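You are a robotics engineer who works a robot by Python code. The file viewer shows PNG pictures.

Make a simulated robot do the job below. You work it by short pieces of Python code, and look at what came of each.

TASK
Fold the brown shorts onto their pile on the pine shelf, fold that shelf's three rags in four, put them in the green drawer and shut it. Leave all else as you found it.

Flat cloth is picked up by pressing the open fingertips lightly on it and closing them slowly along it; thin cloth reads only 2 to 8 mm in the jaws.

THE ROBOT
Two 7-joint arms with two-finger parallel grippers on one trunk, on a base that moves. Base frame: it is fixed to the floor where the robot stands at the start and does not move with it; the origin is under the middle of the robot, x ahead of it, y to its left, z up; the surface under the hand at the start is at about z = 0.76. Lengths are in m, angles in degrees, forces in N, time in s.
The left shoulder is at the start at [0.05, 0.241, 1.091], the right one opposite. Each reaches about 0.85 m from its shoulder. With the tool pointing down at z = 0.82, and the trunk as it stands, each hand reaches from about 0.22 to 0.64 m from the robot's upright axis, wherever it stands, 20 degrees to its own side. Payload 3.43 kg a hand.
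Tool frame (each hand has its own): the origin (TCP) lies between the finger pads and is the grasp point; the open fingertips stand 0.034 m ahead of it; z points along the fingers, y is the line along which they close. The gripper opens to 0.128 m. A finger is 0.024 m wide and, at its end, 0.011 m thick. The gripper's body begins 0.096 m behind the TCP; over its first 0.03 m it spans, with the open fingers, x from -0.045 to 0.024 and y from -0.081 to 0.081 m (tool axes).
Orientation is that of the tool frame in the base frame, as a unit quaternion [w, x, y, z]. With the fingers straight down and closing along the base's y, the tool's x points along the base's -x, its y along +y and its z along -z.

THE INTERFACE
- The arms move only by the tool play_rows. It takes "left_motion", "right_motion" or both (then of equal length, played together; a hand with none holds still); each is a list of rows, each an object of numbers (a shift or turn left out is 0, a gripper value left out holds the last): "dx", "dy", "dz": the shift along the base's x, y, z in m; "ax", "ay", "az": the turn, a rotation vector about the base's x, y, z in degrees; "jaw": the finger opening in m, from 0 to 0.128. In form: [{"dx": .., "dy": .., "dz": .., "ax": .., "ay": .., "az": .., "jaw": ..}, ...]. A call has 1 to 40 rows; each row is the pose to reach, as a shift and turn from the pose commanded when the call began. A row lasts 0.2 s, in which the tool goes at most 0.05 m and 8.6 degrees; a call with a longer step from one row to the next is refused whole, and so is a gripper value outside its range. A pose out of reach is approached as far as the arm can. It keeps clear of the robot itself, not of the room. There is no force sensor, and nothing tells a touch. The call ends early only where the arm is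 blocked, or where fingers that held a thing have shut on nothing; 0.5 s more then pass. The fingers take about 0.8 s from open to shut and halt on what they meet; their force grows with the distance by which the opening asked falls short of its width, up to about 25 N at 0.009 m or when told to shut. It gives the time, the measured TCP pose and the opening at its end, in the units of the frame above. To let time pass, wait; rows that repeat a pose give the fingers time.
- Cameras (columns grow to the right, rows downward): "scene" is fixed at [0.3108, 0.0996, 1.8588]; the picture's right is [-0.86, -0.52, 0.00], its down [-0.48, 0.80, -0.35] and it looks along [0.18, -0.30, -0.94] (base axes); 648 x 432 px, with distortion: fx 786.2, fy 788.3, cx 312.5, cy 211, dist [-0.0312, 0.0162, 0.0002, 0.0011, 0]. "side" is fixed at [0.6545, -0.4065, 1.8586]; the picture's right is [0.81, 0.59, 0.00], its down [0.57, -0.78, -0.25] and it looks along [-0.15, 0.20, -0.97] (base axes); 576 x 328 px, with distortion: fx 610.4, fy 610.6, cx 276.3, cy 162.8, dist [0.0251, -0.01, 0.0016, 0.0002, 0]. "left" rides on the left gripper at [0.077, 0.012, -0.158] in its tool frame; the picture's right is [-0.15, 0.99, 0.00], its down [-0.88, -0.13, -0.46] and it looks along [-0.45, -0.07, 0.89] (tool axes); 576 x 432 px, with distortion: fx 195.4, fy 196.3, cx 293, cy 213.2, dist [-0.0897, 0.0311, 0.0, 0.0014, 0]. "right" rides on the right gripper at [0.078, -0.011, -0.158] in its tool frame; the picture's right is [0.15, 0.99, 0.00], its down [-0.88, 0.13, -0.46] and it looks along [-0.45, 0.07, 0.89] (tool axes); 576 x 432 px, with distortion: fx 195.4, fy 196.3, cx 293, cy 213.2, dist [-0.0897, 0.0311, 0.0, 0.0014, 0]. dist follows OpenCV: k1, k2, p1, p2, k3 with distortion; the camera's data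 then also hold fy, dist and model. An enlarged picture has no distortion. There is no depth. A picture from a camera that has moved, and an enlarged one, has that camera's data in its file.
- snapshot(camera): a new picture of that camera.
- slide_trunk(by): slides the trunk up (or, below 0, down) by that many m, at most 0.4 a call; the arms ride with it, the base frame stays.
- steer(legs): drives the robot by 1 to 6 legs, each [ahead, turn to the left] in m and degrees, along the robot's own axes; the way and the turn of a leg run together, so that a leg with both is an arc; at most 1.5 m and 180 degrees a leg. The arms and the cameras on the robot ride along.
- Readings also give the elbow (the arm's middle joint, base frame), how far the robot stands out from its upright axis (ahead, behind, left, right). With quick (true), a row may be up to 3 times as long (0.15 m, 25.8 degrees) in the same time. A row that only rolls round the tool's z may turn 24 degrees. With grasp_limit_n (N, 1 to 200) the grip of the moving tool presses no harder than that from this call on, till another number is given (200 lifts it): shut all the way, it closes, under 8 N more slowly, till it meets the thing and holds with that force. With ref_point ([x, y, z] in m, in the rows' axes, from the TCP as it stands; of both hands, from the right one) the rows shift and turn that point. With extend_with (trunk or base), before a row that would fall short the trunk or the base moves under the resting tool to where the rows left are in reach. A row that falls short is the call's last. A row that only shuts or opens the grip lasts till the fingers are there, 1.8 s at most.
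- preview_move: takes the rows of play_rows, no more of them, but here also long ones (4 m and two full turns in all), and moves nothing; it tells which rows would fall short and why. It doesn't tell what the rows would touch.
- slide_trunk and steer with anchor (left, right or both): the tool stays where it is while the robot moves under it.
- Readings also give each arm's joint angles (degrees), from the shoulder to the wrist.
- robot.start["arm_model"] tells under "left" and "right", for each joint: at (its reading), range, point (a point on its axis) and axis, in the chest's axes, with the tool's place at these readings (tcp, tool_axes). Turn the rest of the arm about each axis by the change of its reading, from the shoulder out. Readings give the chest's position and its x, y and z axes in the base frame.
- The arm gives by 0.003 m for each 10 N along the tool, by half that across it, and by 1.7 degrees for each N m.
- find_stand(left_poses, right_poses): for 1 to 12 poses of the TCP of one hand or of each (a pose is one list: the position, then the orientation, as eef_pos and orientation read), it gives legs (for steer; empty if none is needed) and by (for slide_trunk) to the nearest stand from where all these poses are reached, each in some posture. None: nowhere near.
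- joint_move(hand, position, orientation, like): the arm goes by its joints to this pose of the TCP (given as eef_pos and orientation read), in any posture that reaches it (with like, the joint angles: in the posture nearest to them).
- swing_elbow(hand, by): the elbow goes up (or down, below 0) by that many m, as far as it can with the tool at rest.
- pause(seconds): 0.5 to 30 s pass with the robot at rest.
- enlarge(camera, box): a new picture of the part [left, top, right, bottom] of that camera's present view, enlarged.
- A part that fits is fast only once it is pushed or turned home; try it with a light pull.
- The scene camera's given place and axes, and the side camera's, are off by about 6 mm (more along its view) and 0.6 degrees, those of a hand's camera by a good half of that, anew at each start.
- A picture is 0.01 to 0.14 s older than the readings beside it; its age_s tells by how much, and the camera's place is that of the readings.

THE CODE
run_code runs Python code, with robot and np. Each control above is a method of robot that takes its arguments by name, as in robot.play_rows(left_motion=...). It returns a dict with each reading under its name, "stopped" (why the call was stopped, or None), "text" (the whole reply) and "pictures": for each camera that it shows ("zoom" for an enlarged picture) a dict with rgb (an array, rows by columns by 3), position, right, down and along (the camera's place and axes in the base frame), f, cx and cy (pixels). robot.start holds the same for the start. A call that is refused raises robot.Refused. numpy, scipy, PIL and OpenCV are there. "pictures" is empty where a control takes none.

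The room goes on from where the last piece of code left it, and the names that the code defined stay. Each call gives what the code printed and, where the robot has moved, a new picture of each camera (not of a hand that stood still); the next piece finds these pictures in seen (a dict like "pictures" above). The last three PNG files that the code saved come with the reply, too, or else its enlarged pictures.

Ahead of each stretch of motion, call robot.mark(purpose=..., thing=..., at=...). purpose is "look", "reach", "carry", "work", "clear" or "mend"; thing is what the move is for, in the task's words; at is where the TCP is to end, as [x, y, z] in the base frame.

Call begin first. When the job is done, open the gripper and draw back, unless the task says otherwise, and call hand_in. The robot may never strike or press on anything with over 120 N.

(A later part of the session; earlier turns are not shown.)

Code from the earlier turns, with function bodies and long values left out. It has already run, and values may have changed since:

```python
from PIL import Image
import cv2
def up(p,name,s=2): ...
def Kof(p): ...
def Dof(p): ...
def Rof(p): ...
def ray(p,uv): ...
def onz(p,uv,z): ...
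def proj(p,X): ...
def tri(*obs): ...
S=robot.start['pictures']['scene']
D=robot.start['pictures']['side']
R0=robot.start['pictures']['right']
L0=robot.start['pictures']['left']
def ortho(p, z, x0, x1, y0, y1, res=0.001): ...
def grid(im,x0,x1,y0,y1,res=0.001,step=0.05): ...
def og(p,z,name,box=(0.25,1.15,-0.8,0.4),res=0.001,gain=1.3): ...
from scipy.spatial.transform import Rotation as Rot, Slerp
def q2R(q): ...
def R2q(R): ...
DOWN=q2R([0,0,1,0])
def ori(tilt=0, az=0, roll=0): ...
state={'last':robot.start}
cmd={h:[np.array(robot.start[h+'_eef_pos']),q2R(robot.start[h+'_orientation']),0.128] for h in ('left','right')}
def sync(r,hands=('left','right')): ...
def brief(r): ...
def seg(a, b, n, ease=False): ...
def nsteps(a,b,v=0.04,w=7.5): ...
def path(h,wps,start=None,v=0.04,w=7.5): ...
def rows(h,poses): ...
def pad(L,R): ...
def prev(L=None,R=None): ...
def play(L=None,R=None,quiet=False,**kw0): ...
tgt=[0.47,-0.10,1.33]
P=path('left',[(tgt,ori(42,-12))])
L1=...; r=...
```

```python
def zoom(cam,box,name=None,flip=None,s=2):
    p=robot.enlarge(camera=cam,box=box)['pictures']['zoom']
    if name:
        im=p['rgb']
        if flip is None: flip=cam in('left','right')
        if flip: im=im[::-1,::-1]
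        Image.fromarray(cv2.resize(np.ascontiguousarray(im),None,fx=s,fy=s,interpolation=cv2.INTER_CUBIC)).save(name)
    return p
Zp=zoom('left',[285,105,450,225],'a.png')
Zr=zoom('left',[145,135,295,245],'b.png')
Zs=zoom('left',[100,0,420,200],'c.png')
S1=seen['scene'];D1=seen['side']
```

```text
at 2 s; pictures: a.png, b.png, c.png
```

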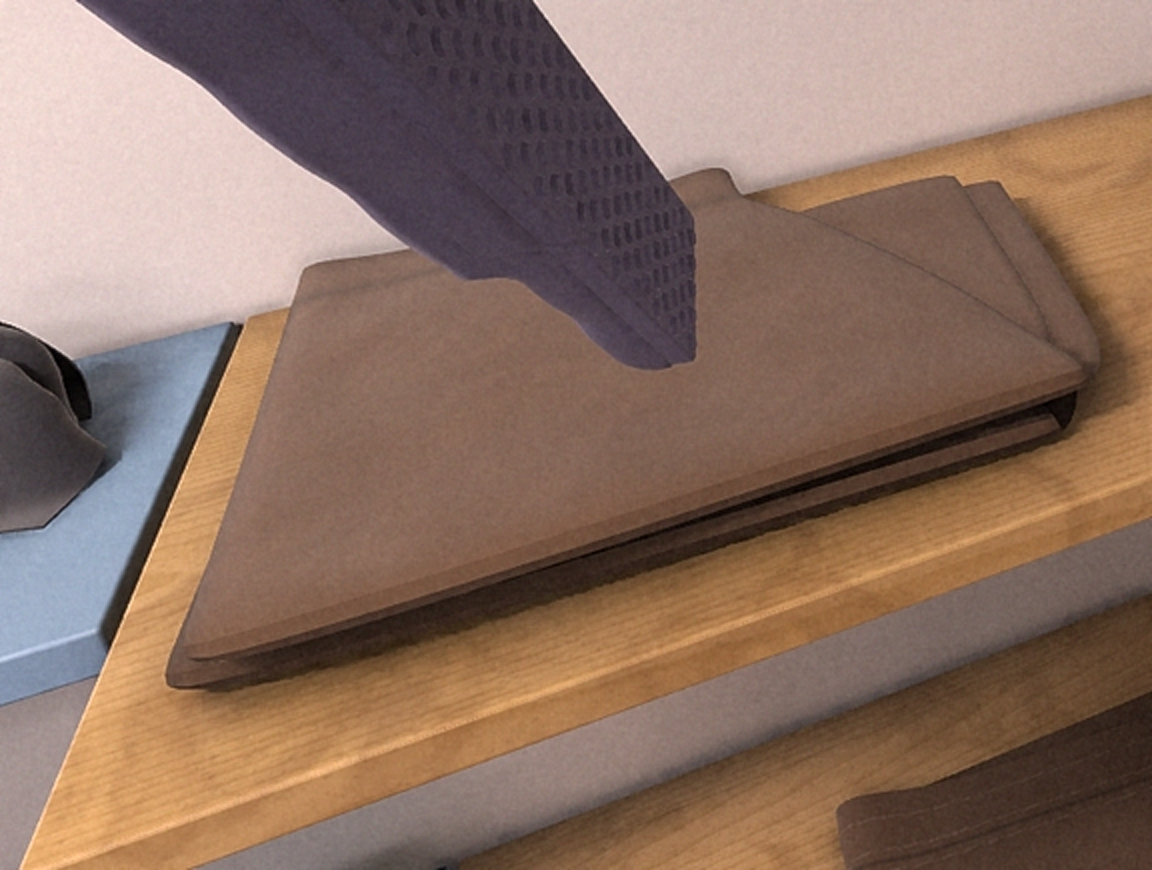

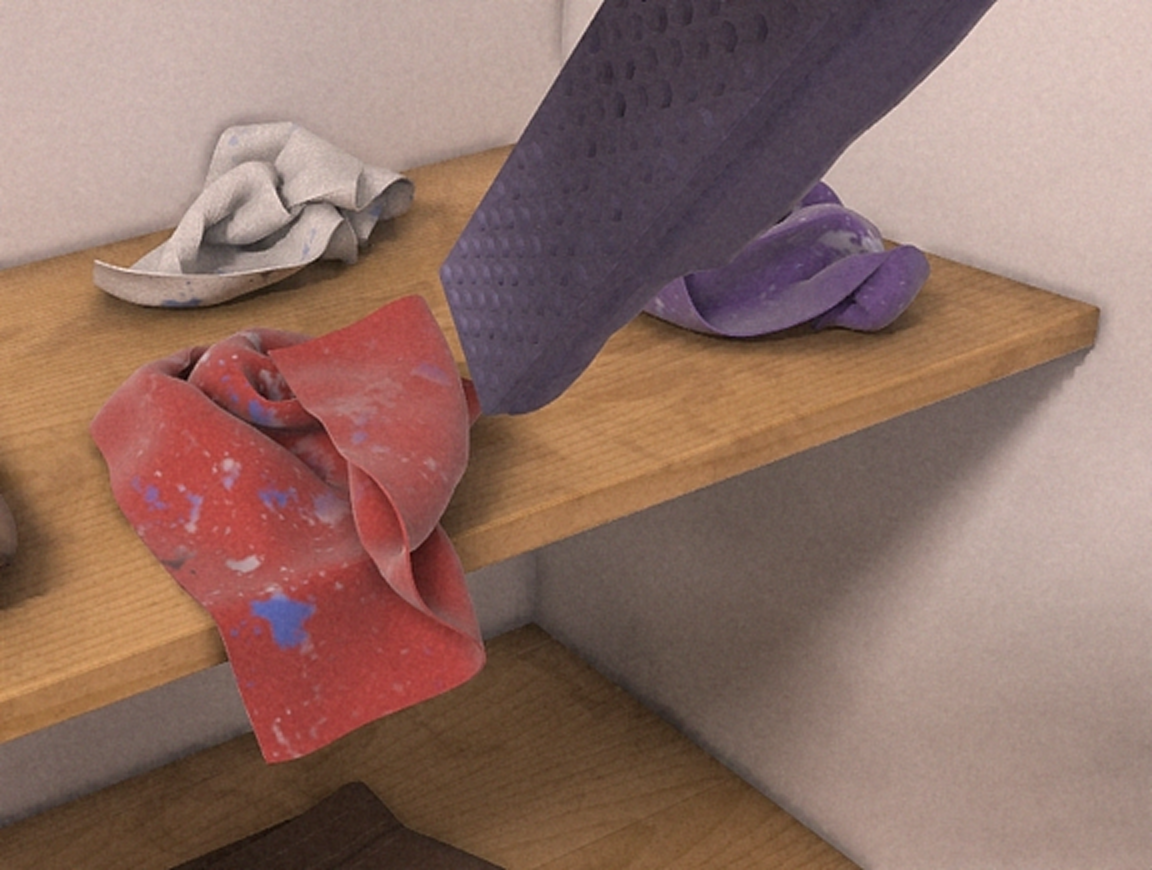

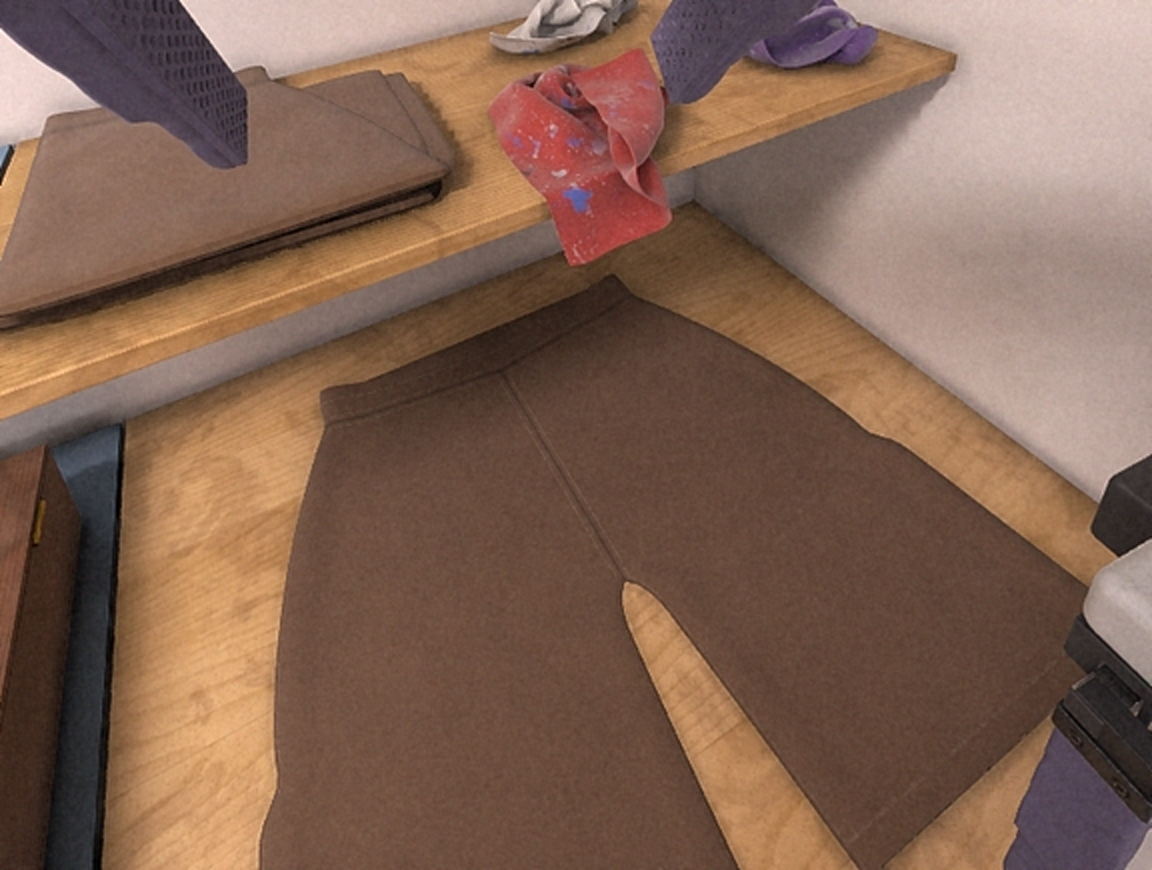

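```python
def fz(p,xy,s=2):
    H,W=p['rgb'].shape[:2]; return (W-1-((xy[0]+0.5)/s-0.5),H-1-((xy[1]+0.5)/s-0.5))
def nz(xy,s=2): return ((xy[0]+0.5)/s-0.5,(xy[1]+0.5)/s-0.5)
for n,xy in [('waistL',(322,388)),('waistR',(614,274)),('bandmid',(502,371)),('crotch',(627,582)),('notchL',(278,775)),('notchR',(868,434)),('tabBL',(123,424)),('tabBR',(693,202))]:
    print(n,onz(Zs,fz(Zs,xy),0.76))
print('pile corner',tri((Zp,fz(Zp,(1087,372))),(S,(120.5,78)),(D,(427,157))))
print('rag corner',tri((Zr,fz(Zr,(268,762))),(S,(203,82))))
print('rag blue',tri((Zr,fz(Zr,(285,615))),(S,(193.5,46))))
print('rag top corner',tri((Zr,fz(Zr,(270,352))),(D,(414,274))))
for z in (1.08,1.1,1.12):
    print(z,'shelf FR',onz(Zr,fz(Zr,(1098,307)),z),'front',onz(Zp,fz(Zp,(1152,470)),z),onz(Zp,fz(Zp,(60,858)),z),'BL',onz(Zp,fz(Zp,(243,320)),z),'FL',onz(L1,(447,100),z))
og(L1,0.76,'a.png');og(S1,0.76,'b.png');og(D1,0.76,'c.png')
```

```text
waistL [ 0.9003 -0.0284  0.76  ]
waistR [ 0.921 -0.419  0.76 ]
bandmid [ 0.8403 -0.2254  0.76  ]
crotch [ 0.6096 -0.2421  0.76  ]
notchL [0.5962 0.0445 0.76  ]
notchR [ 0.6332 -0.5247  0.76  ]
tabBL [0.9428 0.1881 0.76  ]
tabBR [ 1.0029 -0.6039  0.76  ]
pile corner (array([ 0.6881, -0.1491,  1.1508]), [0.006048833577211455, 0.006606386609683094, 0.004117208696477129])
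rag corner (array([ 0.6596, -0.2295,  1.0566]), [0.002806198762319377, 0.002806198762319418])
rag blue (array([ 0.6759, -0.2453,  1.1   ]), [0.0019111184325099992, 0.001911118432509996])
rag top corner (array([ 0.7467, -0.2748,  1.1623]), [0.0024686750834007234, 0.0024686750834008665])
1.08 shelf FR [ 0.7447 -0.7116  1.08  ] front [ 0.7065 -0.1764  1.08  ] [0.6785 0.1807 1.08  ] BL [1.0379 0.2219 1.08  ] FL [0.6722 0.1885 1.08  ]
1.1 shelf FR [ 0.7174 -0.6702  1.1   ] front [ 0.6816 -0.1687  1.1   ] [0.6554 0.1658 1.1   ] BL [0.9921 0.2044 1.1   ] FL [0.6494 0.1731 1.1   ]
1.12 shelf FR [ 0.6901 -0.6288  1.12  ] front [ 0.6568 -0.1611  1.12  ] [0.6323 0.1509 1.12  ] BL [0.9463 0.1869 1.12  ] FL [0.6267 0.1577 1.12  ]
at 2 s; pictures: a.png, b.png, c.png
```

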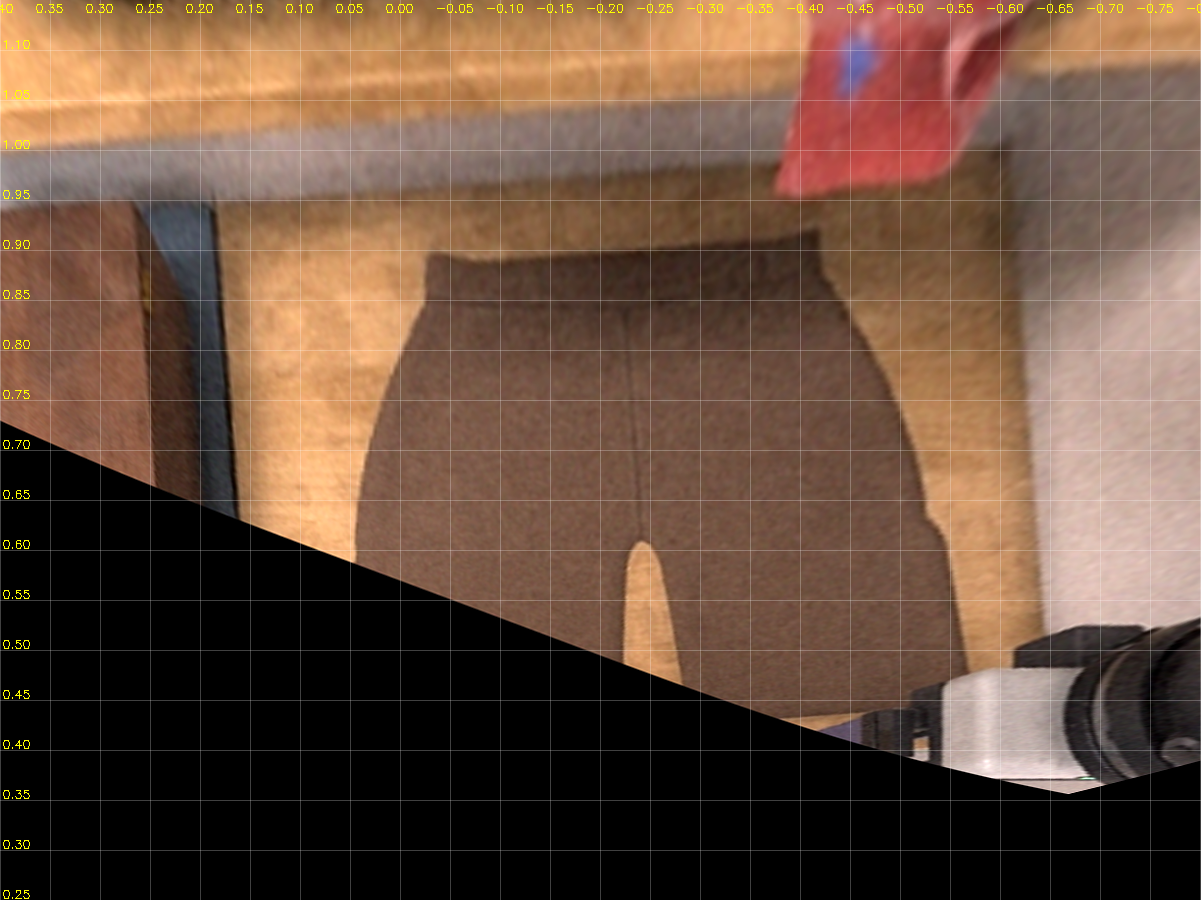

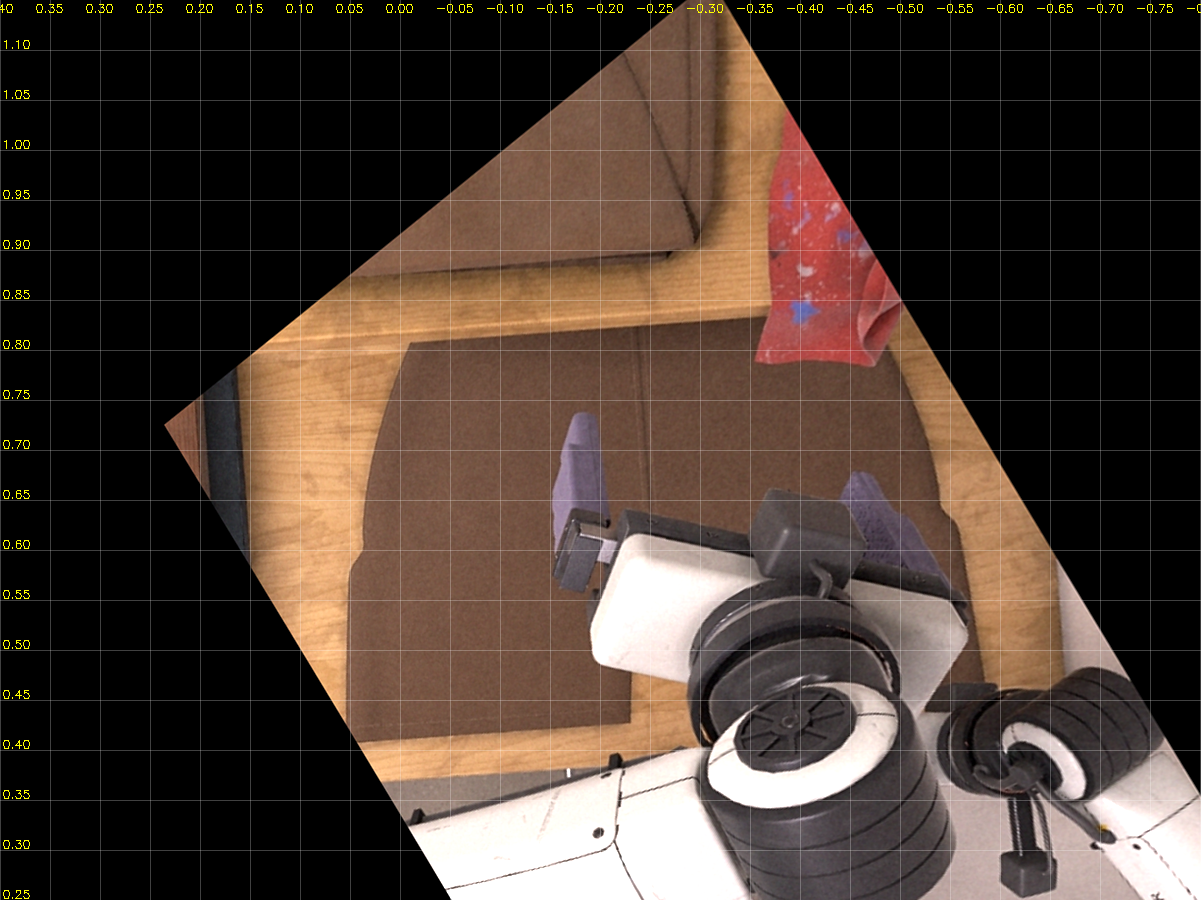

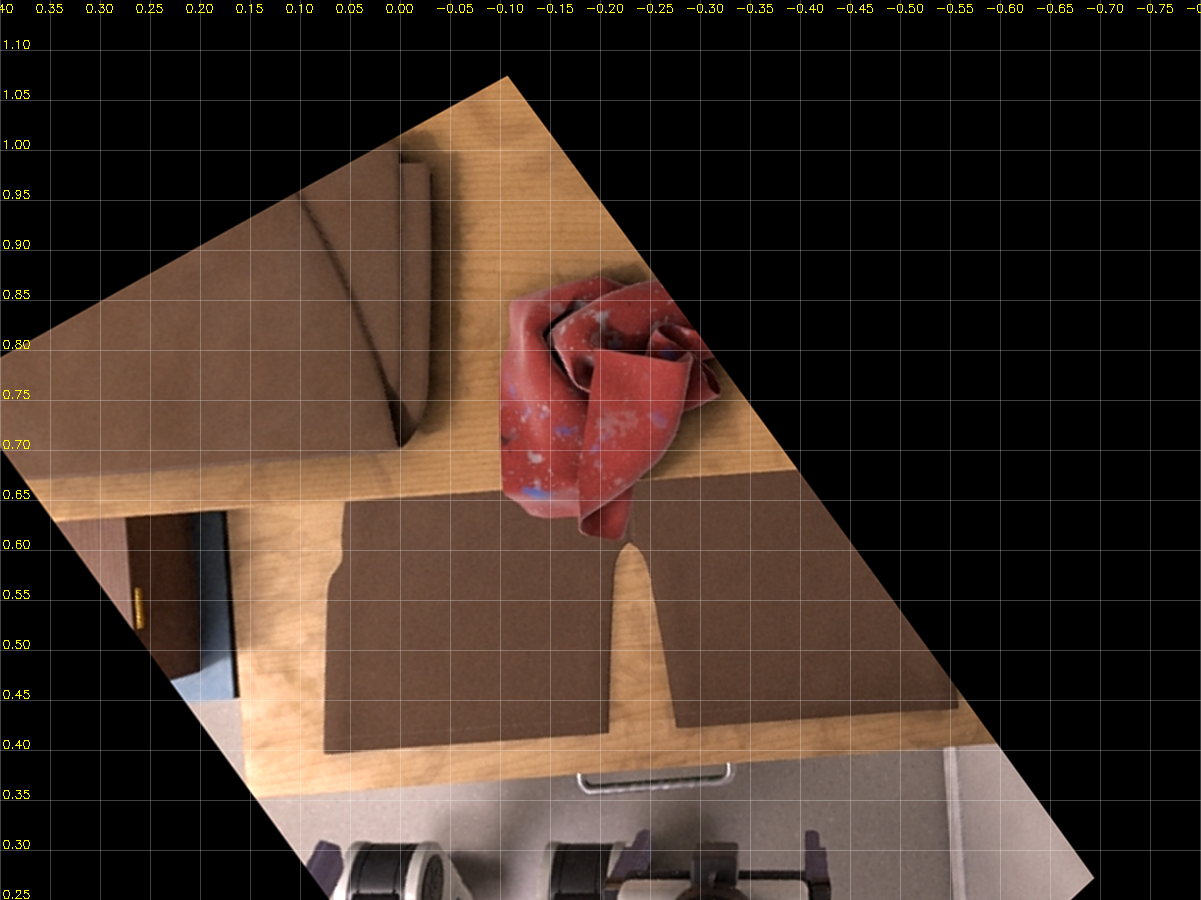

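```python
from scipy.optimize import least_squares
def adj(p,x,hand):
    q=dict(p); R=Rof(p); 
    u,_,vt=np.linalg.svd(R); R=u@vt
    R2=R@Rot.from_rotvec(x[:3]).as_matrix()
    q['right'],q['down'],q['along']=R2[:,0],R2[:,1],R2[:,2]
    q['position']=np.array(p['position'])+R@x[3:6]
    return q
obs={
 'crotch':(True,[('scene',S,(258,185)),('side',D,(313.5,224.5)),('left',Zs,fz(Zs,(627,582))),('right',R0,(323,266))]),
 'Lin':(True,[('scene',S,(360,259)),('side',D,(237.5,156.5)),('left',L0,(167,169))]),
 'Rin':(True,[('scene',S,(381.5,218.5)),('side',D,(217,187)),('right',R0,(318.5,193)),('left',L0,(139,177))]),
 'Lout':(True,[('side',D1,(317,38)),('right',R0,(476,205)),('left',L0,(304,134))]),
 'Rout':(True,[('side',D1,(127,321)),('right',R0,(179,186)),('left',L0,(28,204))]),
 'tFL':(True,[('right',R0,(519,189)),('left',L0,(345,100))]),
 'notchL':(True,[('scene',S1,(158,353)),('side',D1,(393,100)),('left',Zs,fz(Zs,(278,772)))]),
 'notchR':(True,[('scene',S1,(341,36.5)),('left',Zs,fz(Zs,(868,434)))]),
 'pile':(False,[('left',Zp,fz(Zp,(1087,372))),('scene',S,(120.5,78)),('side',D,(427,157))]),
 'ragc':(False,[('left',Zr,fz(Zr,(268,762))),('scene',S,(203,82))]),
 'blue':(False,[('left',Zr,fz(Zr,(285,615))),('scene',S,(193.5,46))]),
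 'ragt':(False,[('left',Zr,fz(Zr,(270,352))),('side',D,(414,274))]),
 'spot':(False,[('left',Zr,fz(Zr,(243,565))),('scene',S,(174,35.5)),('side',D,(381,211.5))]),
 'pilebr':(False,[('left',Zp,fz(Zp,(1000,183))),('side',D,(561,250))]),
}
cams=['scene','side','left','right']; names=list(obs)
X0=[tri(*[(p,uv) for _,p,uv in obs[n][1]])[0] for n in names]
def res(x):
    out=[]
    for i,c in enumerate(cams):
        k=1 if i<2 else 0.55
        out+=list(x[6*i:6*i+3]/(np.radians(0.45)*k))+list(x[6*i+3:6*i+6]/(np.array([0.004,0.004,0.008])*k))
    zt=x[24]; out.append((zt-0.76)/0.004)
    for j,n in enumerate(names):
        X=x[25+3*j:28+3*j]
        if obs[n][0]: out.append((X[2]-zt-(0.002 if n!='tFL' else 0))/0.001)
        for c,p,uv in obs[n][1]:
            i=cams.index(c); sig=0.8 if 'dist' in p else 2.0
            out+=list((proj(adj(p,x[6*i:6*i+6],i>1),X)[0]-uv)/sig)
    return np.array(out)
sol=least_squares(res,np.r_[np.zeros(24),0.76,np.ravel(X0)],loss='soft_l1')
CAL={c:sol.x[6*i:6*i+6] for i,c in enumerate(cams)}
for c in cams: print(c,np.degrees(CAL[c][:3]),CAL[c][3:])
print('table',sol.x[24]); 
for j,n in enumerate(names): print(n,sol.x[25+3*j:28+3*j])
print(res(sol.x).round(1))
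def C(p,c): return adj(p,CAL[c],0)
zs=C(Zs,'left');zp=C(Zp,'left');zr=C(Zr,'left')
for n,xy in [('waistL',(322,388)),('waistR',(614,274)),('bandmid',(502,371)),('tabBL',(123,424)),('tabBR',(693,202))]:
    print(n,onz(zs,fz(Zs,xy),0.762))
for z in (1.1,1.11,1.12):
    print(z,'shelf FR',onz(zr,fz(Zr,(1098,307)),z),'front',onz(zp,fz(Zp,(1152,470)),z),onz(zp,fz(Zp,(60,858)),z),'BL',onz(zp,fz(Zp,(243,320)),z),'FL',onz(C(L1,'left'),(447,100),z),[onz(C(D,'side'),u,z) for u in [(488,0),(294,328)]])
```

```text
scene [-0.5282  0.002   0.0104] [0.0035 0.0004 0.005 ]
side [-0.2703 -0.5042 -0.1423] [ 0.0017  0.0024 -0.0056]
left [-0.0016  0.0352 -0.0879] [ 0.0003  0.0011 -0.0029]
right [0.0869 0.1772 0.2818] [ 0.0002 -0.0005  0.0009]
table 0.7633062794600087
crotch [ 0.6066 -0.2403  0.7655]
Lin [ 0.4184 -0.2201  0.7652]
Rin [ 0.4228 -0.2891  0.7651]
Lout [0.3972 0.0619 0.7653]
Rout [ 0.4443 -0.57    0.7656]
tFL [0.3501 0.1382 0.763 ]
notchL [0.591  0.0428 0.7656]
notchR [ 0.6301 -0.5264  0.7653]
pile [ 0.6873 -0.1499  1.1451]
ragc [ 0.6427 -0.2189  1.0729]
blue [ 0.6587 -0.2342  1.1142]
ragt [ 0.7493 -0.2791  1.1606]
spot [ 0.6814 -0.2317  1.1202]
pilebr [ 0.8736 -0.1512  1.1413]
[-1.2  0.   0.   0.9  0.1  0.6 -0.6 -1.1 -0.3  0.4  0.6 -0.7 -0.   0.1
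 -0.4  0.1  0.5 -0.7  0.4  0.7  1.1  0.1 -0.2  0.2  0.8  0.2 -0.3  0.1
 -0.1 -0.1  0.2  0.1 -0.6 -0.6 -0.1  0.5 -0.3  0.  -0.4  0.4  0.4 -0.2
 -0.5  0.1 -0.4 -0.3 -0.3  0.6 -0.3 -0.4  0.  -1.  -0.3 -0.3 -0.1  0.5
  0.7  0.3  0.2  0.6  0.5 -0.5 -0.  -0.2 -0.3  0.6  0.3 -0.5  0.1  0.3
  0.   0.1  0.6  0.5 -0.6 -1.  -0.  -0.2  0.2 -0.8  0.4  0.   0.2 -0.
  0.2 -0.1  0.1 -0.2  0.1 -0.1  0.1  0.3 -0.1  0.2 -0.2 -0.2 -0.   0.1
 -0.1 -0.3 -0.3  0.4 -0.2  1.  -0.2  6.9  0.3 -0.4  0.3]
waistL [ 0.8979 -0.0277  0.762 ]
waistR [ 0.9195 -0.4184  0.762 ]
bandmid [ 0.8384 -0.2248  0.762 ]
tabBL [0.9399 0.1887 0.762 ]
tabBR [ 1.0019 -0.6035  0.762 ]
1.1 shelf FR [ 0.7196 -0.6749  1.1   ] front [ 0.6822 -0.1687  1.1   ] [0.655  0.1679 1.1   ] BL [0.9932 0.207  1.1   ] FL [0.6489 0.1753 1.1   ] [array([0.6345, 0.1038, 1.1   ]), array([ 0.6762, -0.4074,  1.1   ])]
1.11 shelf FR [ 0.7059 -0.6541  1.11  ] front [ 0.6698 -0.1649  1.11  ] [0.6434 0.1605 1.11  ] BL [0.9704 0.1983 1.11  ] FL [0.6376 0.1676 1.11  ] [array([0.6348, 0.0971, 1.11  ]), array([ 0.676 , -0.4074,  1.11  ])]
1.12 shelf FR [ 0.6922 -0.6334  1.12  ] front [ 0.6573 -0.161   1.12  ] [0.6319 0.153  1.12  ] BL [0.9475 0.1895 1.12  ] FL [0.6263 0.1599 1.12  ] [array([0.6351, 0.0903, 1.12  ]), array([ 0.6758, -0.4075,  1.12  ])]
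at 2 s; pictures: none, as the robot has not moved
```

```python
Za=zoom('right',[280,0,576,220],'a.png')
Zb=zoom('side',[0,0,330,190],'b.png')
Zc=zoom('scene',[400,260,648,432],'c.png')
r0=C(R0,'right');l0=C(L0,'left');d0=C(D,'side');s0=C(S,'scene')
print('knee R',tri((r0,(368,76)),(l0,(232,45)),(d0,(184,96))))
print('knee L',tri((r0,(438,88)),(l0,(311,28)),(d0,(232,28))))
print('handle',tri((r0,(299,148)),(l0,(128,141)),(s0,(430,230)),(d0,(178,194))),tri((r0,(368,154)),(l0,(189,124)),(s0,(388,318)),(d0,(221,129))))
print('feet',onz(r0,(238,137),0.02),onz(r0,(374,148),0.02),onz(r0,(472,176),0.02),onz(l0,(433,110),0.02))
```

```text
knee R (array([ 0.1257, -0.1174,  0.3711]), [0.010198938557954831, 0.0014569523274239695, 0.01136059204944325])
knee L (array([0.1126, 0.132 , 0.3598]), [0.006278365739651287, 0.008083714378649088, 0.013378989379589406])
handle (array([ 0.3534, -0.3377,  0.6913]), [0.002058993160405035, 0.0018205405027211104, 0.0024652856123402347, 0.0014331176440188229]) (array([ 0.3421, -0.1821,  0.6911]), [0.0015072082465970218, 0.0007142676583543853, 0.0021878274032588684, 0.0010033827946219463])
feet [ 0.4343 -0.6364  0.02  ] [0.3826 0.1151 0.02  ] [0.4399 0.7821 0.02  ] [0.4309 0.7873 0.02  ]
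at 2 s; pictures: a.png, b.png, c.png
```

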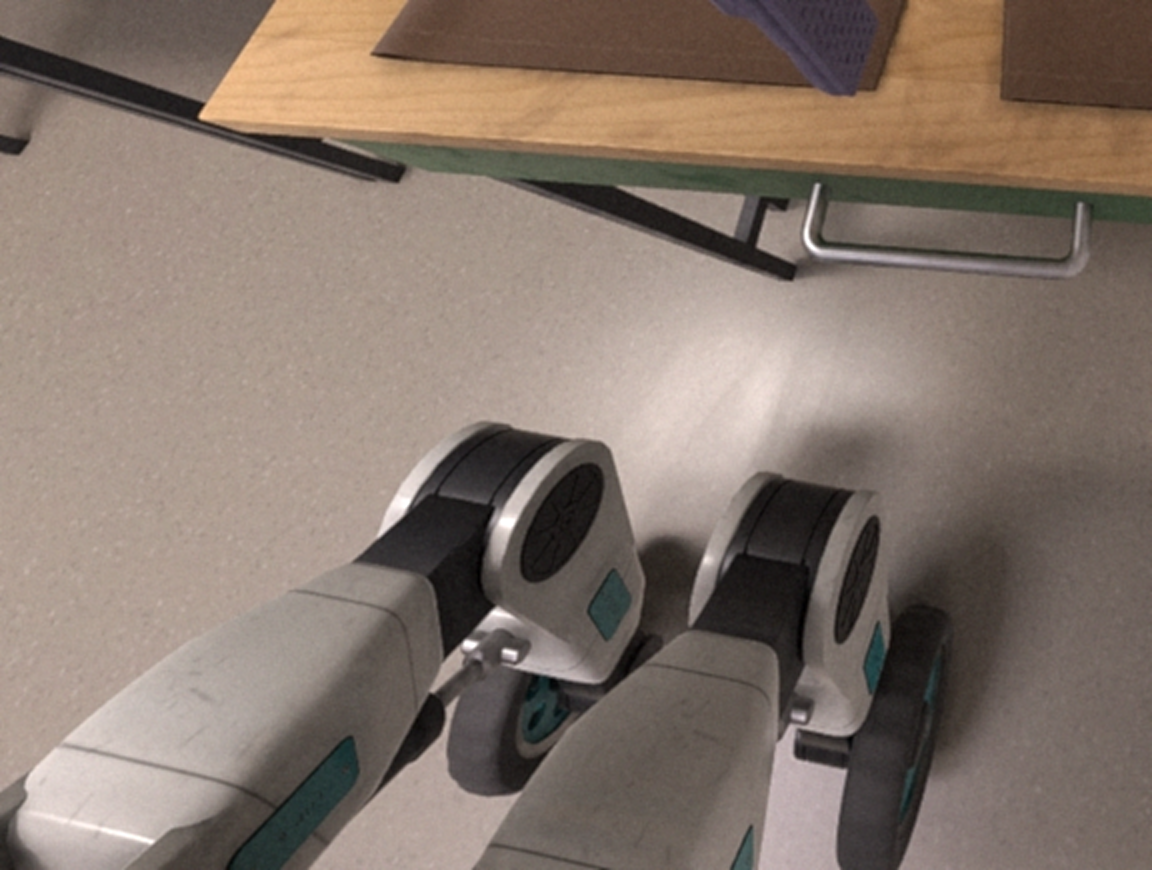

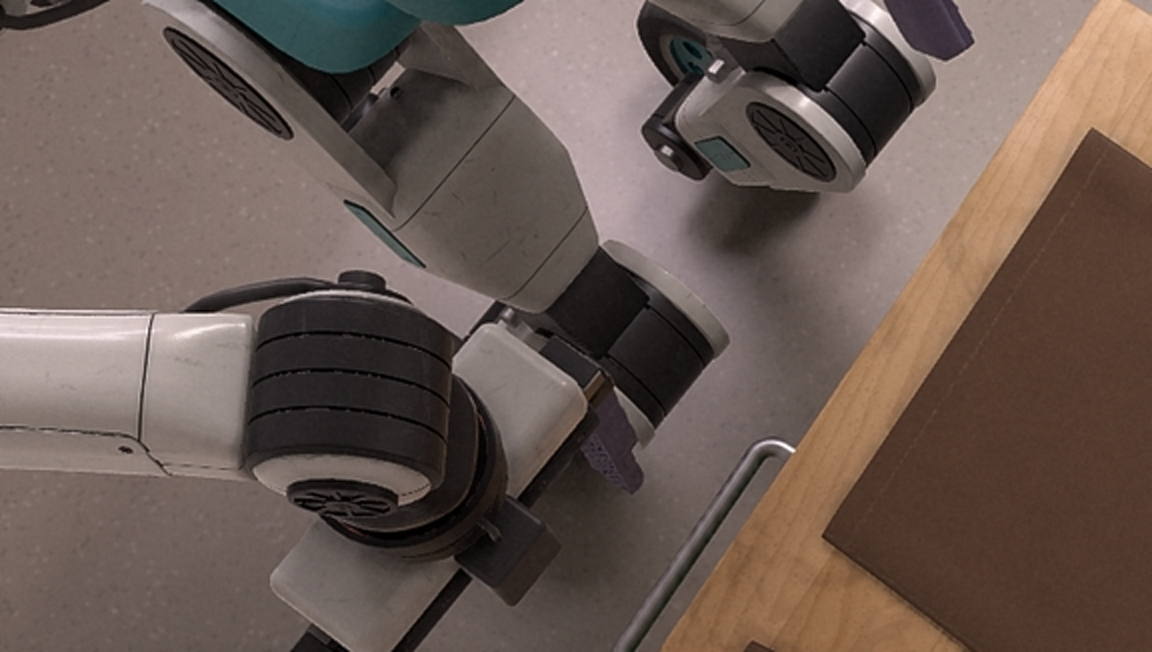

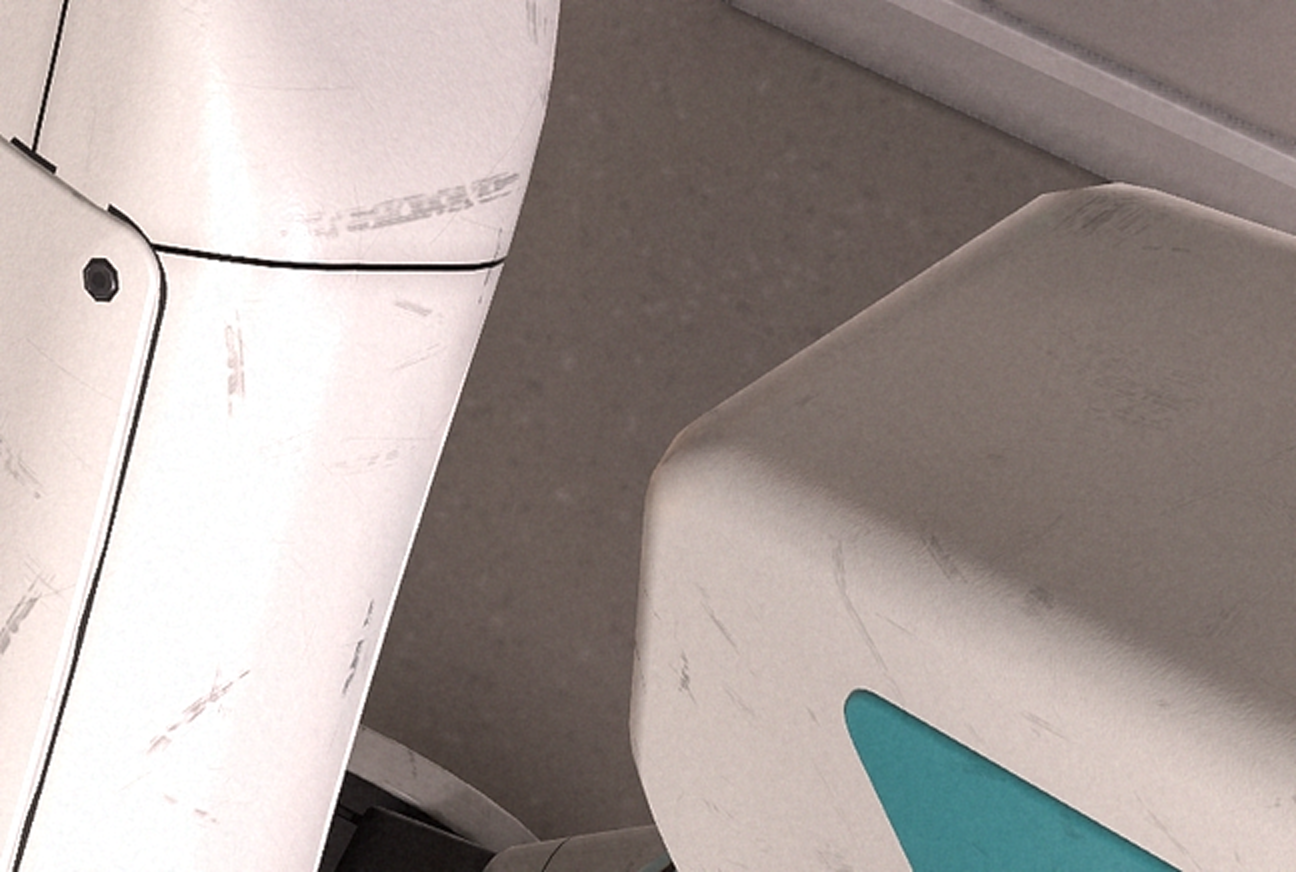

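```python
AM=robot.start['arm_model']
def rod(a,t):
    K=np.array([[0,-a[2],a[1]],[a[2],0,-a[0]],[-a[1],a[0],0]]); return np.eye(3)+np.sin(t)*K+(1-np.cos(t))*K@K
MD={h:dict(at=np.radians(AM[h]['at']),rng=np.radians(AM[h]['range']),pt=np.array(AM[h]['point']),ax=np.array([np.array(a)/np.linalg.norm(a) for a in AM[h]['axis']]),tcp=np.array(AM[h]['tcp']),R=Rot.from_matrix(np.array(AM[h]['tool_axes']).T).as_matrix()) for h in ('left','right')}
def fk(h,q):
    m=MD[h];R=np.eye(3);t=np.zeros(3);P=[];A=[]
    for i in range(7):
        P.append(R@m['pt'][i]+t);A.append(R@m['ax'][i])
        Ri=rod(m['ax'][i],q[i]-m['at'][i]); t=t+R@(m['pt'][i]-Ri@m['pt'][i]); R=R@Ri
    return R@m['tcp']+t,R@m['R'],np.array(P),np.array(A)
def jac(p,P,A): return np.vstack([np.cross(A,p-P).T,A.T])
def chest(st):
    return np.array([st[0],st[1],st[3]]),rod([0,0,1.],np.radians(st[2]))
def ik(h,q,pos,R,st,it=30,W=None,pull=0.0):
    c,Rc=chest(st); pt=Rc.T@(np.array(pos)-c); Rt=Rc.T@R.as_matrix(); q=q.copy(); rng=MD[h]['rng']
    for k in range(it):
        p,Rr,P,A=fk(h,q); e=np.r_[pt-p,cv2.Rodrigues(Rt@Rr.T)[0].ravel()]
        if np.linalg.norm(e)<2e-4: break
        J=jac(p,P,A); w=np.ones(7) if W is None else W.copy()
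        for _ in range(3):
            Jw=J*w; dq=w*(Jw.T@np.linalg.solve(Jw@Jw.T+1e-4*np.eye(6),e))
            hit=((q+dq<rng[:,0]+0.03)&(dq<0))|((q+dq>rng[:,1]-0.03)&(dq>0))
            if not (hit&(w>0)).any(): break
            w=w*(~hit)
        s=max(1,np.abs(dq).max()/0.25); q=np.clip(q+dq/s,rng[:,0]+0.02,rng[:,1]-0.02)
    p,Rr,P,A=fk(h,q)
    return q,np.linalg.norm(pt-p)+0.2*np.linalg.norm(cv2.Rodrigues(Rt@Rr.T)[0]),P@Rc.T+c
st0=(0,0,0,1.091)
q=np.radians(robot.start['left_joint angles'])
PP=seg((np.array(robot.start['left_eef_pos']),DOWN,0),(np.array([0.47,-0.10,1.33]),ori(42,-12),0),40)
for p,R,_ in PP: q,e,P=ik('left',q,p,R,st0)
print(np.degrees(q).round(1),e,P[3],state['last']['left_joint angles'],state['last']['left_elbow'])
p,Rr,P,A=fk('left',np.radians(state['last']['left_joint angles'])); print(p+[0,0,1.0909], np.linalg.norm(P[3]-P[1]),np.linalg.norm(P[5]-P[3]))
# wooden box on the blue table
l1=C(L1,'left')
print('box hinge',tri((zs,fz(Zs,(40,520))),(d0,(430,8.5))), 'box corner',tri((l1,(409.5,94)),(zs,fz(Zs,(47,447)))))
for z in (0.85,0.9,0.95): print(z,onz(l0,(396,184),z),onz(l0,(524,159),z),onz(zs,fz(Zs,(47,447)),z))
```

```text
[ 142.   -11.1  -77.5   43.9  -85.7   98.  -132. ] 3.5742250370358076e-06 [0.2317 0.1625 1.3304] [141.5, -11.4, -76.1, 43.5, -87.0, 98.7, -132.2] [0.233, 0.161, 1.329]
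[ 0.4692 -0.1007  1.3303] 0.3106426604815543 0.30071679839008997
box hinge (array([0.5759, 0.0804, 1.0784]), [0.01832299324528426, 0.018322993245284323]) box corner (array([ 0.31  , -0.0546,  1.3991]), [5.5285538002450916e-15, 5.683194553201214e-15])
0.85 [0.4826 0.196  0.85  ] [0.4687 0.3957 0.85  ] [0.8554 0.2215 0.85  ]
0.9 [0.462  0.1705 0.9   ] [0.4505 0.3364 0.9   ] [0.8057 0.1964 0.9   ]
0.95 [0.4415 0.1451 0.95  ] [0.4323 0.2771 0.95  ] [0.7561 0.1713 0.95  ]
at 2 s; pictures: none, as the robot has not moved
```

```python
YAW=np.radians(4.3); TO=np.array([0.350,0.138,0]); TR=rod([0,0,1.],YAW)
def toT(X): return (np.array(X)-TO)@TR
def T(u,v,z): return TO+TR@np.array([u,v,z])
for n,X in [('crotch',[0.6066,-0.2403,0]),('Lin',[0.4184,-0.2201,0]),('Rin',[0.4228,-0.2891,0]),('Lout',[0.3972,0.0619,0]),('Rout',[0.4443,-0.57,0]),('wL',[0.895,-0.028,0]),('wR',[0.917,-0.417,0]),('band',[0.836,-0.2248,0]),('shelfF',[0.657,-0.161,0]),('shelfFR',[0.6922,-0.6334,0]),('shelfFL',[0.63,0.163,0]),('wall',[0.4047,-0.6539,0]),('wall',[-0.042,-0.6713,0]),('tBR',[1.0019,-0.6035,0]),('handle',[0.3534,-0.3377,0]),('handle',[0.3421,-0.1821,0]),('pile',[0.6873,-0.1499,0])]: print(n,toT(X)[:2])
OBS={'table':([0,-0.8,0.62],[0.6,0,0.76]),'shelf':([0.28,-0.8,1.093],[0.6,0.01,1.118]),'wallR':([-2,-2,0],[2,-0.797,3]),'wallB':([0.6,-2,0],[2,2,3]),'box':([0.11,0.02,0.6],[0.48,0.2,0.925]),'blueshelf':([0.36,0.01,1.04],[0.6,0.9,1.17]),'red':([0.245,-0.47,1.055],[0.43,-0.33,1.18]),'pile':([0.305,-0.33,1.11],[0.56,-0.02,1.15]),'handle':([-0.04,-0.485,0.68],[0,-0.315,0.70])}
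def spheres(h,P,pos,R,jaw=0.05):
    out=[]
    for s in np.linspace(0.3,1,5): out.append((*(P[1]+(P[3]-P[1])*s),0.06))
    for s in np.linspace(0.17,0.85,5): out.append((*(P[3]+(P[5]-P[3])*s),0.05))
    out.append((*P[5],0.062))
    M=R.as_matrix()
    for l,r in [((0,0,-0.18),0.045),((0,0.055,-0.125),0.033),((0,-0.055,-0.125),0.033),((-0.02,0,-0.12),0.03),((0.078,0,-0.165),0.028),((0,jaw/2+0.01,-0.06),0.016),((0,-jaw/2-0.01,-0.06),0.016)]:
        out.append((*(pos+M@np.array(l)),r))
    return np.array(out)
def clear(Sp,skip=()):
    X=toT(Sp[:,:3]); out={}
    for n,(lo,hi) in OBS.items():
        if n in skip: continue
        out[n]=float((np.linalg.norm(np.maximum(np.maximum(lo-X,X-hi),0),axis=1)-Sp[:,3]).min())
    return out
def selfclear(Sp,st):
    c,Rc=chest(st); X=(Sp[4:,:3]-c)@Rc
    d1=np.linalg.norm(np.maximum(np.maximum(np.array([-0.15,-0.15,-0.40])-X,X-np.array([0.13,0.15,0.08])),0),axis=1)-Sp[4:,3]
    d2=np.linalg.norm(np.maximum(np.maximum(np.array([-0.1,-0.08,0.08])-X,X-np.array([0.17,0.08,0.32])),0),axis=1)-Sp[4:,3]
    return float(min(d1.min(),d2.min()))
def pair(A,B): return float((np.linalg.norm(A[:,None,:3]-B[None,:,:3],axis=2)-A[:,None,3]-B[None,:,3]).min())
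def curst(r=None):
    r=r or state['last']; b=r['robot x, y, heading']; c=r['chest position']; return (c[0],c[1],b[2],c[2])
def curq(h,r=None): return np.radians((r or state['last'])[h+'_joint angles'])
def sim(L=None,R=None,st=None,q0=None,skip=(),verbose=True):
    st=st or curst(); L,R=pad(L,R); n=len(L or R); q={h:(q0[h] if q0 else curq(h)).copy() for h in('left','right')}
    worst={}
    def upd(k,v,i):
        if k not in worst or v<worst[k][0]: worst[k]=(round(v,3),i)
    c,Rc=chest(st)
    for i in range(n):
        Sp={}
        for h,P_ in (('left',L),('right',R)):
            if P_:
                p,Rr,j=P_[i]; qn,e,P=ik(h,q[h],p,Rr,st); upd(h[0]+'.step',-float(np.degrees(np.abs(qn-q[h]).max())),i); q[h]=qn
                upd(h[0]+'.err',-float(e),i); upd(h[0]+'.lim',float(np.degrees(np.minimum(q[h]-MD[h]['rng'][:,0],MD[h]['rng'][:,1]-q[h]).min())),i)
            else:
                p,Rm,P,_=fk(h,q[h]); p=Rc@p+c; Rr=Rot.from_matrix(Rc@Rm); P=P@Rc.T+c; j=cmd[h][2]
            Sp[h]=spheres(h,P,p,Rr,j)
            if P_:
                for k,v in clear(Sp[h],skip).items(): upd(h[0]+'.'+k,v,i)
                upd(h[0]+'.self',selfclear(Sp[h],st),i)
        upd('pair',pair(Sp['left'],Sp['right']),i)
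    if verbose:
        print({k:v for k,v in worst.items() if (k.endswith('lim') and v[0]<10) or (k.endswith('err') and v[0]<-0.001) or (k.endswith('step') and v[0]<-20) or (not k.endswith(('lim','err','step')) and v[0]<0.05)},'n',n)
        print('  q',{h:np.degrees(q[h]).round(0) for h in q})
    return q,worst
def allq(h,pos,R,st,n=40,seed=0):
    rs=np.random.RandomState(seed); out=[]; rng=MD[h]['rng']
    for k in range(n):
        q,e,P=ik(h,rng[:,0]+(rng[:,1]-rng[:,0])*(0.15+0.7*rs.rand(7)),pos,R,st,it=60)
        if e<0.002: out.append((q,P))
    return out
import time
t0=time.time()
for st in [(0.14,-0.05,-20,1.05),(0.13,-0.07,-25,1.0),(0.15,-0.1,-15,1.0)]:
    for nm,h,p,R in [('farR','left',[0.885,-0.39,0.785],ori(50,-35,180)),('farL','left',[0.86,-0.05,0.79],ori(50,-25,180)),('nearR','right',[0.467,-0.545,0.79],ori(0,-30)),('nearL','right',[0.425,0.04,0.79],ori(20,40))]:
        sols=allq(h,p,R,st,20)
        sc=[(min(clear(spheres(h,P,np.array(p),R),('table',)).values()),P[3].round(2),np.degrees(q).round()) for q,P in sols]
        sc.sort(key=lambda a:-a[0]); print(st,nm,len(sols),sc[:1])
print(time.time()-t0)
```

```text
crotch [ 0.2275 -0.3965]
Lin [ 0.0414 -0.3622]
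Rin [ 0.0406 -0.4314]
Lout [ 0.0414 -0.0794]
Rout [ 0.0409 -0.7131]
wL [ 0.531  -0.2064]
wR [ 0.5238 -0.596 ]
band [ 0.4574 -0.3982]
shelfF [ 0.2837 -0.3212]
shelfFR [ 0.2834 -0.7949]
shelfFL [0.2811 0.0039]
wall [-0.0048 -0.7938]
wall [-0.4516 -0.7776]
tBR [ 0.5945 -0.7883]
handle [-0.0323 -0.4746]
handle [-0.0319 -0.3186]
pile [ 0.3148 -0.3124]
(0.14, -0.05, -20, 1.05) farR 0 []
(0.14, -0.05, -20, 1.05) farL 4 [(0.004134210149551877, array([0.55, 0.28, 1.  ]), array([  79.,   47.,  -93.,   90.,   39.,  -45., -118.]))]
(0.14, -0.05, -20, 1.05) nearR 0 []
(0.14, -0.05, -20, 1.05) nearL 2 [(0.11730908704215272, array([ 0.41, -0.29,  1.1 ]), array([ 102.,  -16., -103.,  110., -104.,   64., -109.]))]
(0.13, -0.07, -25, 1.0) farR 0 []
(0.13, -0.07, -25, 1.0) farL 5 [(-0.009067037499227396, array([0.54, 0.28, 0.98]), array([  83.,   59.,  -91.,   97.,   46.,  -48., -124.]))]
(0.13, -0.07, -25, 1.0) nearR 2 [(0.028714636566398638, array([ 0.19, -0.57,  1.13]), array([-55., 140.,  42.,  90., 118., -68.,  38.]))]
(0.13, -0.07, -25, 1.0) nearL 1 [(0.11730908704215272, array([ 0.38, -0.31,  1.06]), array([ 104.,  -21.,  -94.,  102.,  -97.,   69., -118.]))]
(0.15, -0.1, -15, 1.0) farR 0 []
(0.15, -0.1, -15, 1.0) farL 2 [(0.008223423256655461, array([0.53, 0.27, 1.01]), array([  93.,   47., -105.,   93.,   50.,  -41., -122.]))]
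(0.15, -0.1, -15, 1.0) nearR 1 [(-0.027071212607450323, array([ 0.19, -0.64,  1.08]), array([ 129.,   64., -133.,  109.,  -77.,   78., -127.]))]
(0.15, -0.1, -15, 1.0) nearL 1 [(0.11730908704215272, array([ 0.41, -0.29,  1.13]), array([ 117.,  -21.,  -99.,  105.,  -90.,   59., -106.]))]
3.2350969314575195
at 2 s; pictures: none, as the robot has not moved
```

```python
for uv in [(95,21),(130,6),(70,5),(167,70),(182,85)]:
    print(uv,[onz(d0,uv,z)[:2].round(3) for z in (0.45,0.55,0.65,0.76,0.85)])
for uv in [(523,370),(545,338),(610,298)]:
    print('head',uv,[onz(s0,uv,z)[:2].round(3) for z in (1.2,1.3,1.4)])
VC=-0.397
def foldposes(ufar=0.49,wfar=0.178,tilt=55,az0=-40,az1=-25,roll=180,n=12,nroll=-30,nl=(0,-30,20,40)):
    Lp=[];Rp=[]
    for i in range(n+1):
        a=np.pi*i/n; s=i/n
        tl=tilt+(72-tilt)*np.sin(a)
        R=ori(tl,az0+(az1-az0)*s,roll); tip=T(ufar,VC-wfar*np.cos(a),0.762+0.11*np.sin(a)); Lp.append((tip-R.apply([0,0,0.034])+[0,0,0.012*np.sin(np.radians(tl))],R,0.02))
        R=ori(nl[0]+(nl[2]-nl[0])*s,nl[1]+(nl[3]-nl[1])*s,nroll); tip=T(0.065,VC-0.293*np.cos(a),0.762+0.19*np.sin(a)); Rp.append((tip-R.apply([0,0,0.034]),R,0.02))
    return Lp,Rp
def run_arm(h,poses,q,st):
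    out=[];m=1;why=None
    for p,R,j in poses:
        q,e,P=ik(h,q,p,R,st,it=12)
        if e>0.003: return None
        Sp=spheres(h,P,p,R,j); c=clear(Sp); c['table']+=0.03; c['self']=selfclear(Sp,st)
        c['lim']=np.degrees(np.minimum(q-MD[h]['rng'][:,0],MD[h]['rng'][:,1]-q).min())/150
        k=min(c,key=c.get)
        if c[k]<m: m=c[k];why=(k,len(out))
        out.append(Sp)
    return m,why,out,q
def stT(u,v,hd,z): p=T(u,v,0); return (p[0],p[1],hd,z)
t0=time.time();RES=[]
for v in (-0.22,-0.28,-0.34):
  for hd in (-35,-25,-15):
    for z in (0.98,1.07):
        st=stT(-0.23,v,hd,z)
        Lp,Rp=foldposes(nroll=0)
        Ls=[(q,run_arm('left',Lp,q,st)) for q,P in allq('left',*Lp[0][:2],st,10)]; Ls=sorted([a for a in Ls if a[1]],key=lambda a:-a[1][0])[:3]
        if not Ls: print(v,hd,z,'no L'); continue
        Rs=[(q,run_arm('right',Rp[::-1],q,st)) for q,P in allq('right',*Rp[-1][:2],st,30)]; Rs=sorted([a for a in Rs if a[1]],key=lambda a:-a[1][0])[:3]
        print(v,hd,z,'L',round(Ls[0][1][0],3),Ls[0][1][1],np.degrees(Ls[0][0]).round(),'R',(round(Rs[0][1][0],3),Rs[0][1][1],np.degrees(Rs[0][1][3]).round(),[round(pair(a,b),2) for a,b in zip(Ls[0][1][2],Rs[0][1][2][::-1])][6:]) if Rs else None)
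print(time.time()-t0)
```

```text
(95, 21) [array([-0.158, -0.098]), array([-0.1 , -0.12]), array([-0.043, -0.142]), array([ 0.021, -0.166]), array([ 0.073, -0.186])]
(130, 6) [array([-0.113, -0.013]), array([-0.059, -0.041]), array([-0.004, -0.069]), array([ 0.056, -0.099]), array([ 0.105, -0.125])]
(70, 5) [array([-0.239, -0.101]), array([-0.175, -0.123]), array([-0.112, -0.145]), array([-0.042, -0.169]), array([ 0.015, -0.188])]
(167, 70) [array([ 0.073, -0.093]), array([ 0.115, -0.116]), array([ 0.156, -0.138]), array([ 0.202, -0.163]), array([ 0.239, -0.183])]
(182, 85) [array([ 0.128, -0.102]), array([ 0.166, -0.124]), array([ 0.203, -0.146]), array([ 0.245, -0.17 ]), array([ 0.278, -0.189])]
head (523, 370) [array([ 0.212, -0.08 ]), array([ 0.226, -0.053]), array([ 0.241, -0.026])]
head (545, 338) [array([ 0.207, -0.113]), array([ 0.223, -0.081]), array([ 0.238, -0.049])]
head (610, 298) [array([ 0.174, -0.173]), array([ 0.195, -0.132]), array([ 0.215, -0.091])]
-0.22 -35 0.98 L -0.024 ('box', 12) [  88.   31.  -98.   72.   45.  -43. -120.] R None
-0.22 -35 1.07 L 0.01 ('red', 5) [  74.   28.  -90.   66.   32.  -38. -118.] R None
-0.22 -25 0.98 L -0.014 ('box', 12) [  92.   12. -106.   55.   58.  -34. -126.] R None
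-0.22 -25 1.07 L 0.005 ('box', 12) [  79.    9. -100.   48.   45.  -29. -125.] R None
-0.22 -15 0.98 L -0.035 ('box', 12) [  82.  -10.  -82.   29.   59.  -35. -156.] R (-0.03, ('wallR', 12), array([ 116.,   65., -113.,  105.,  -79.,   88., -127.]), [0.2, 0.19, 0.17, 0.11, 0.07, 0.04, 0.05])
-0.22 -15 1.07 no L
-0.28 -35 0.98 L -0.019 ('box', 12) [  88.   42.  -96.   85.   43.  -44. -119.] R None
-0.28 -35 1.07 L 0.01 ('red', 5) [  72.   40.  -88.   79.   29.  -40. -117.] R None
-0.28 -25 0.98 L -0.019 ('box', 12) [  94.   24. -107.   71.   51.  -35. -120.] R None
-0.28 -25 1.07 L 0.01 ('box', 12) [  79.   22.  -99.   65.   38.  -32. -118.] R None
-0.28 -15 0.98 L -0.04 ('box', 6) [  82.    7.  -85.   54.   52.  -39. -144.] R None
-0.28 -15 1.07 L 0.01 ('red', 5) [  83.    2. -111.   46.   57.  -22. -128.] R None
-0.34 -35 0.98 L -0.006 ('box', 5) [  87.   53.  -95.   95.   42.  -44. -120.] R None
-0.34 -35 1.07 L 0.01 ('red', 5) [  69.   50.  -85.   89.   28.  -39. -117.] R None
-0.34 -25 0.98 L -0.016 ('box', 12) [  95.   35. -107.   83.   48.  -35. -119.] R None
-0.34 -25 1.07 L 0.01 ('red', 5) [  79.   33.  -99.   77.   34.  -33. -116.] R None
-0.34 -15 0.98 L -0.036 ('box', 6) [  82.   19.  -87.   69.   51.  -40. -140.] R None
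-0.34 -15 1.07 L 0.01 ('red', 5) [  85.   15. -111.   62.   45.  -24. -118.] R None
9.007888793945312
at 2 s; pictures: none, as the robot has not moved
```

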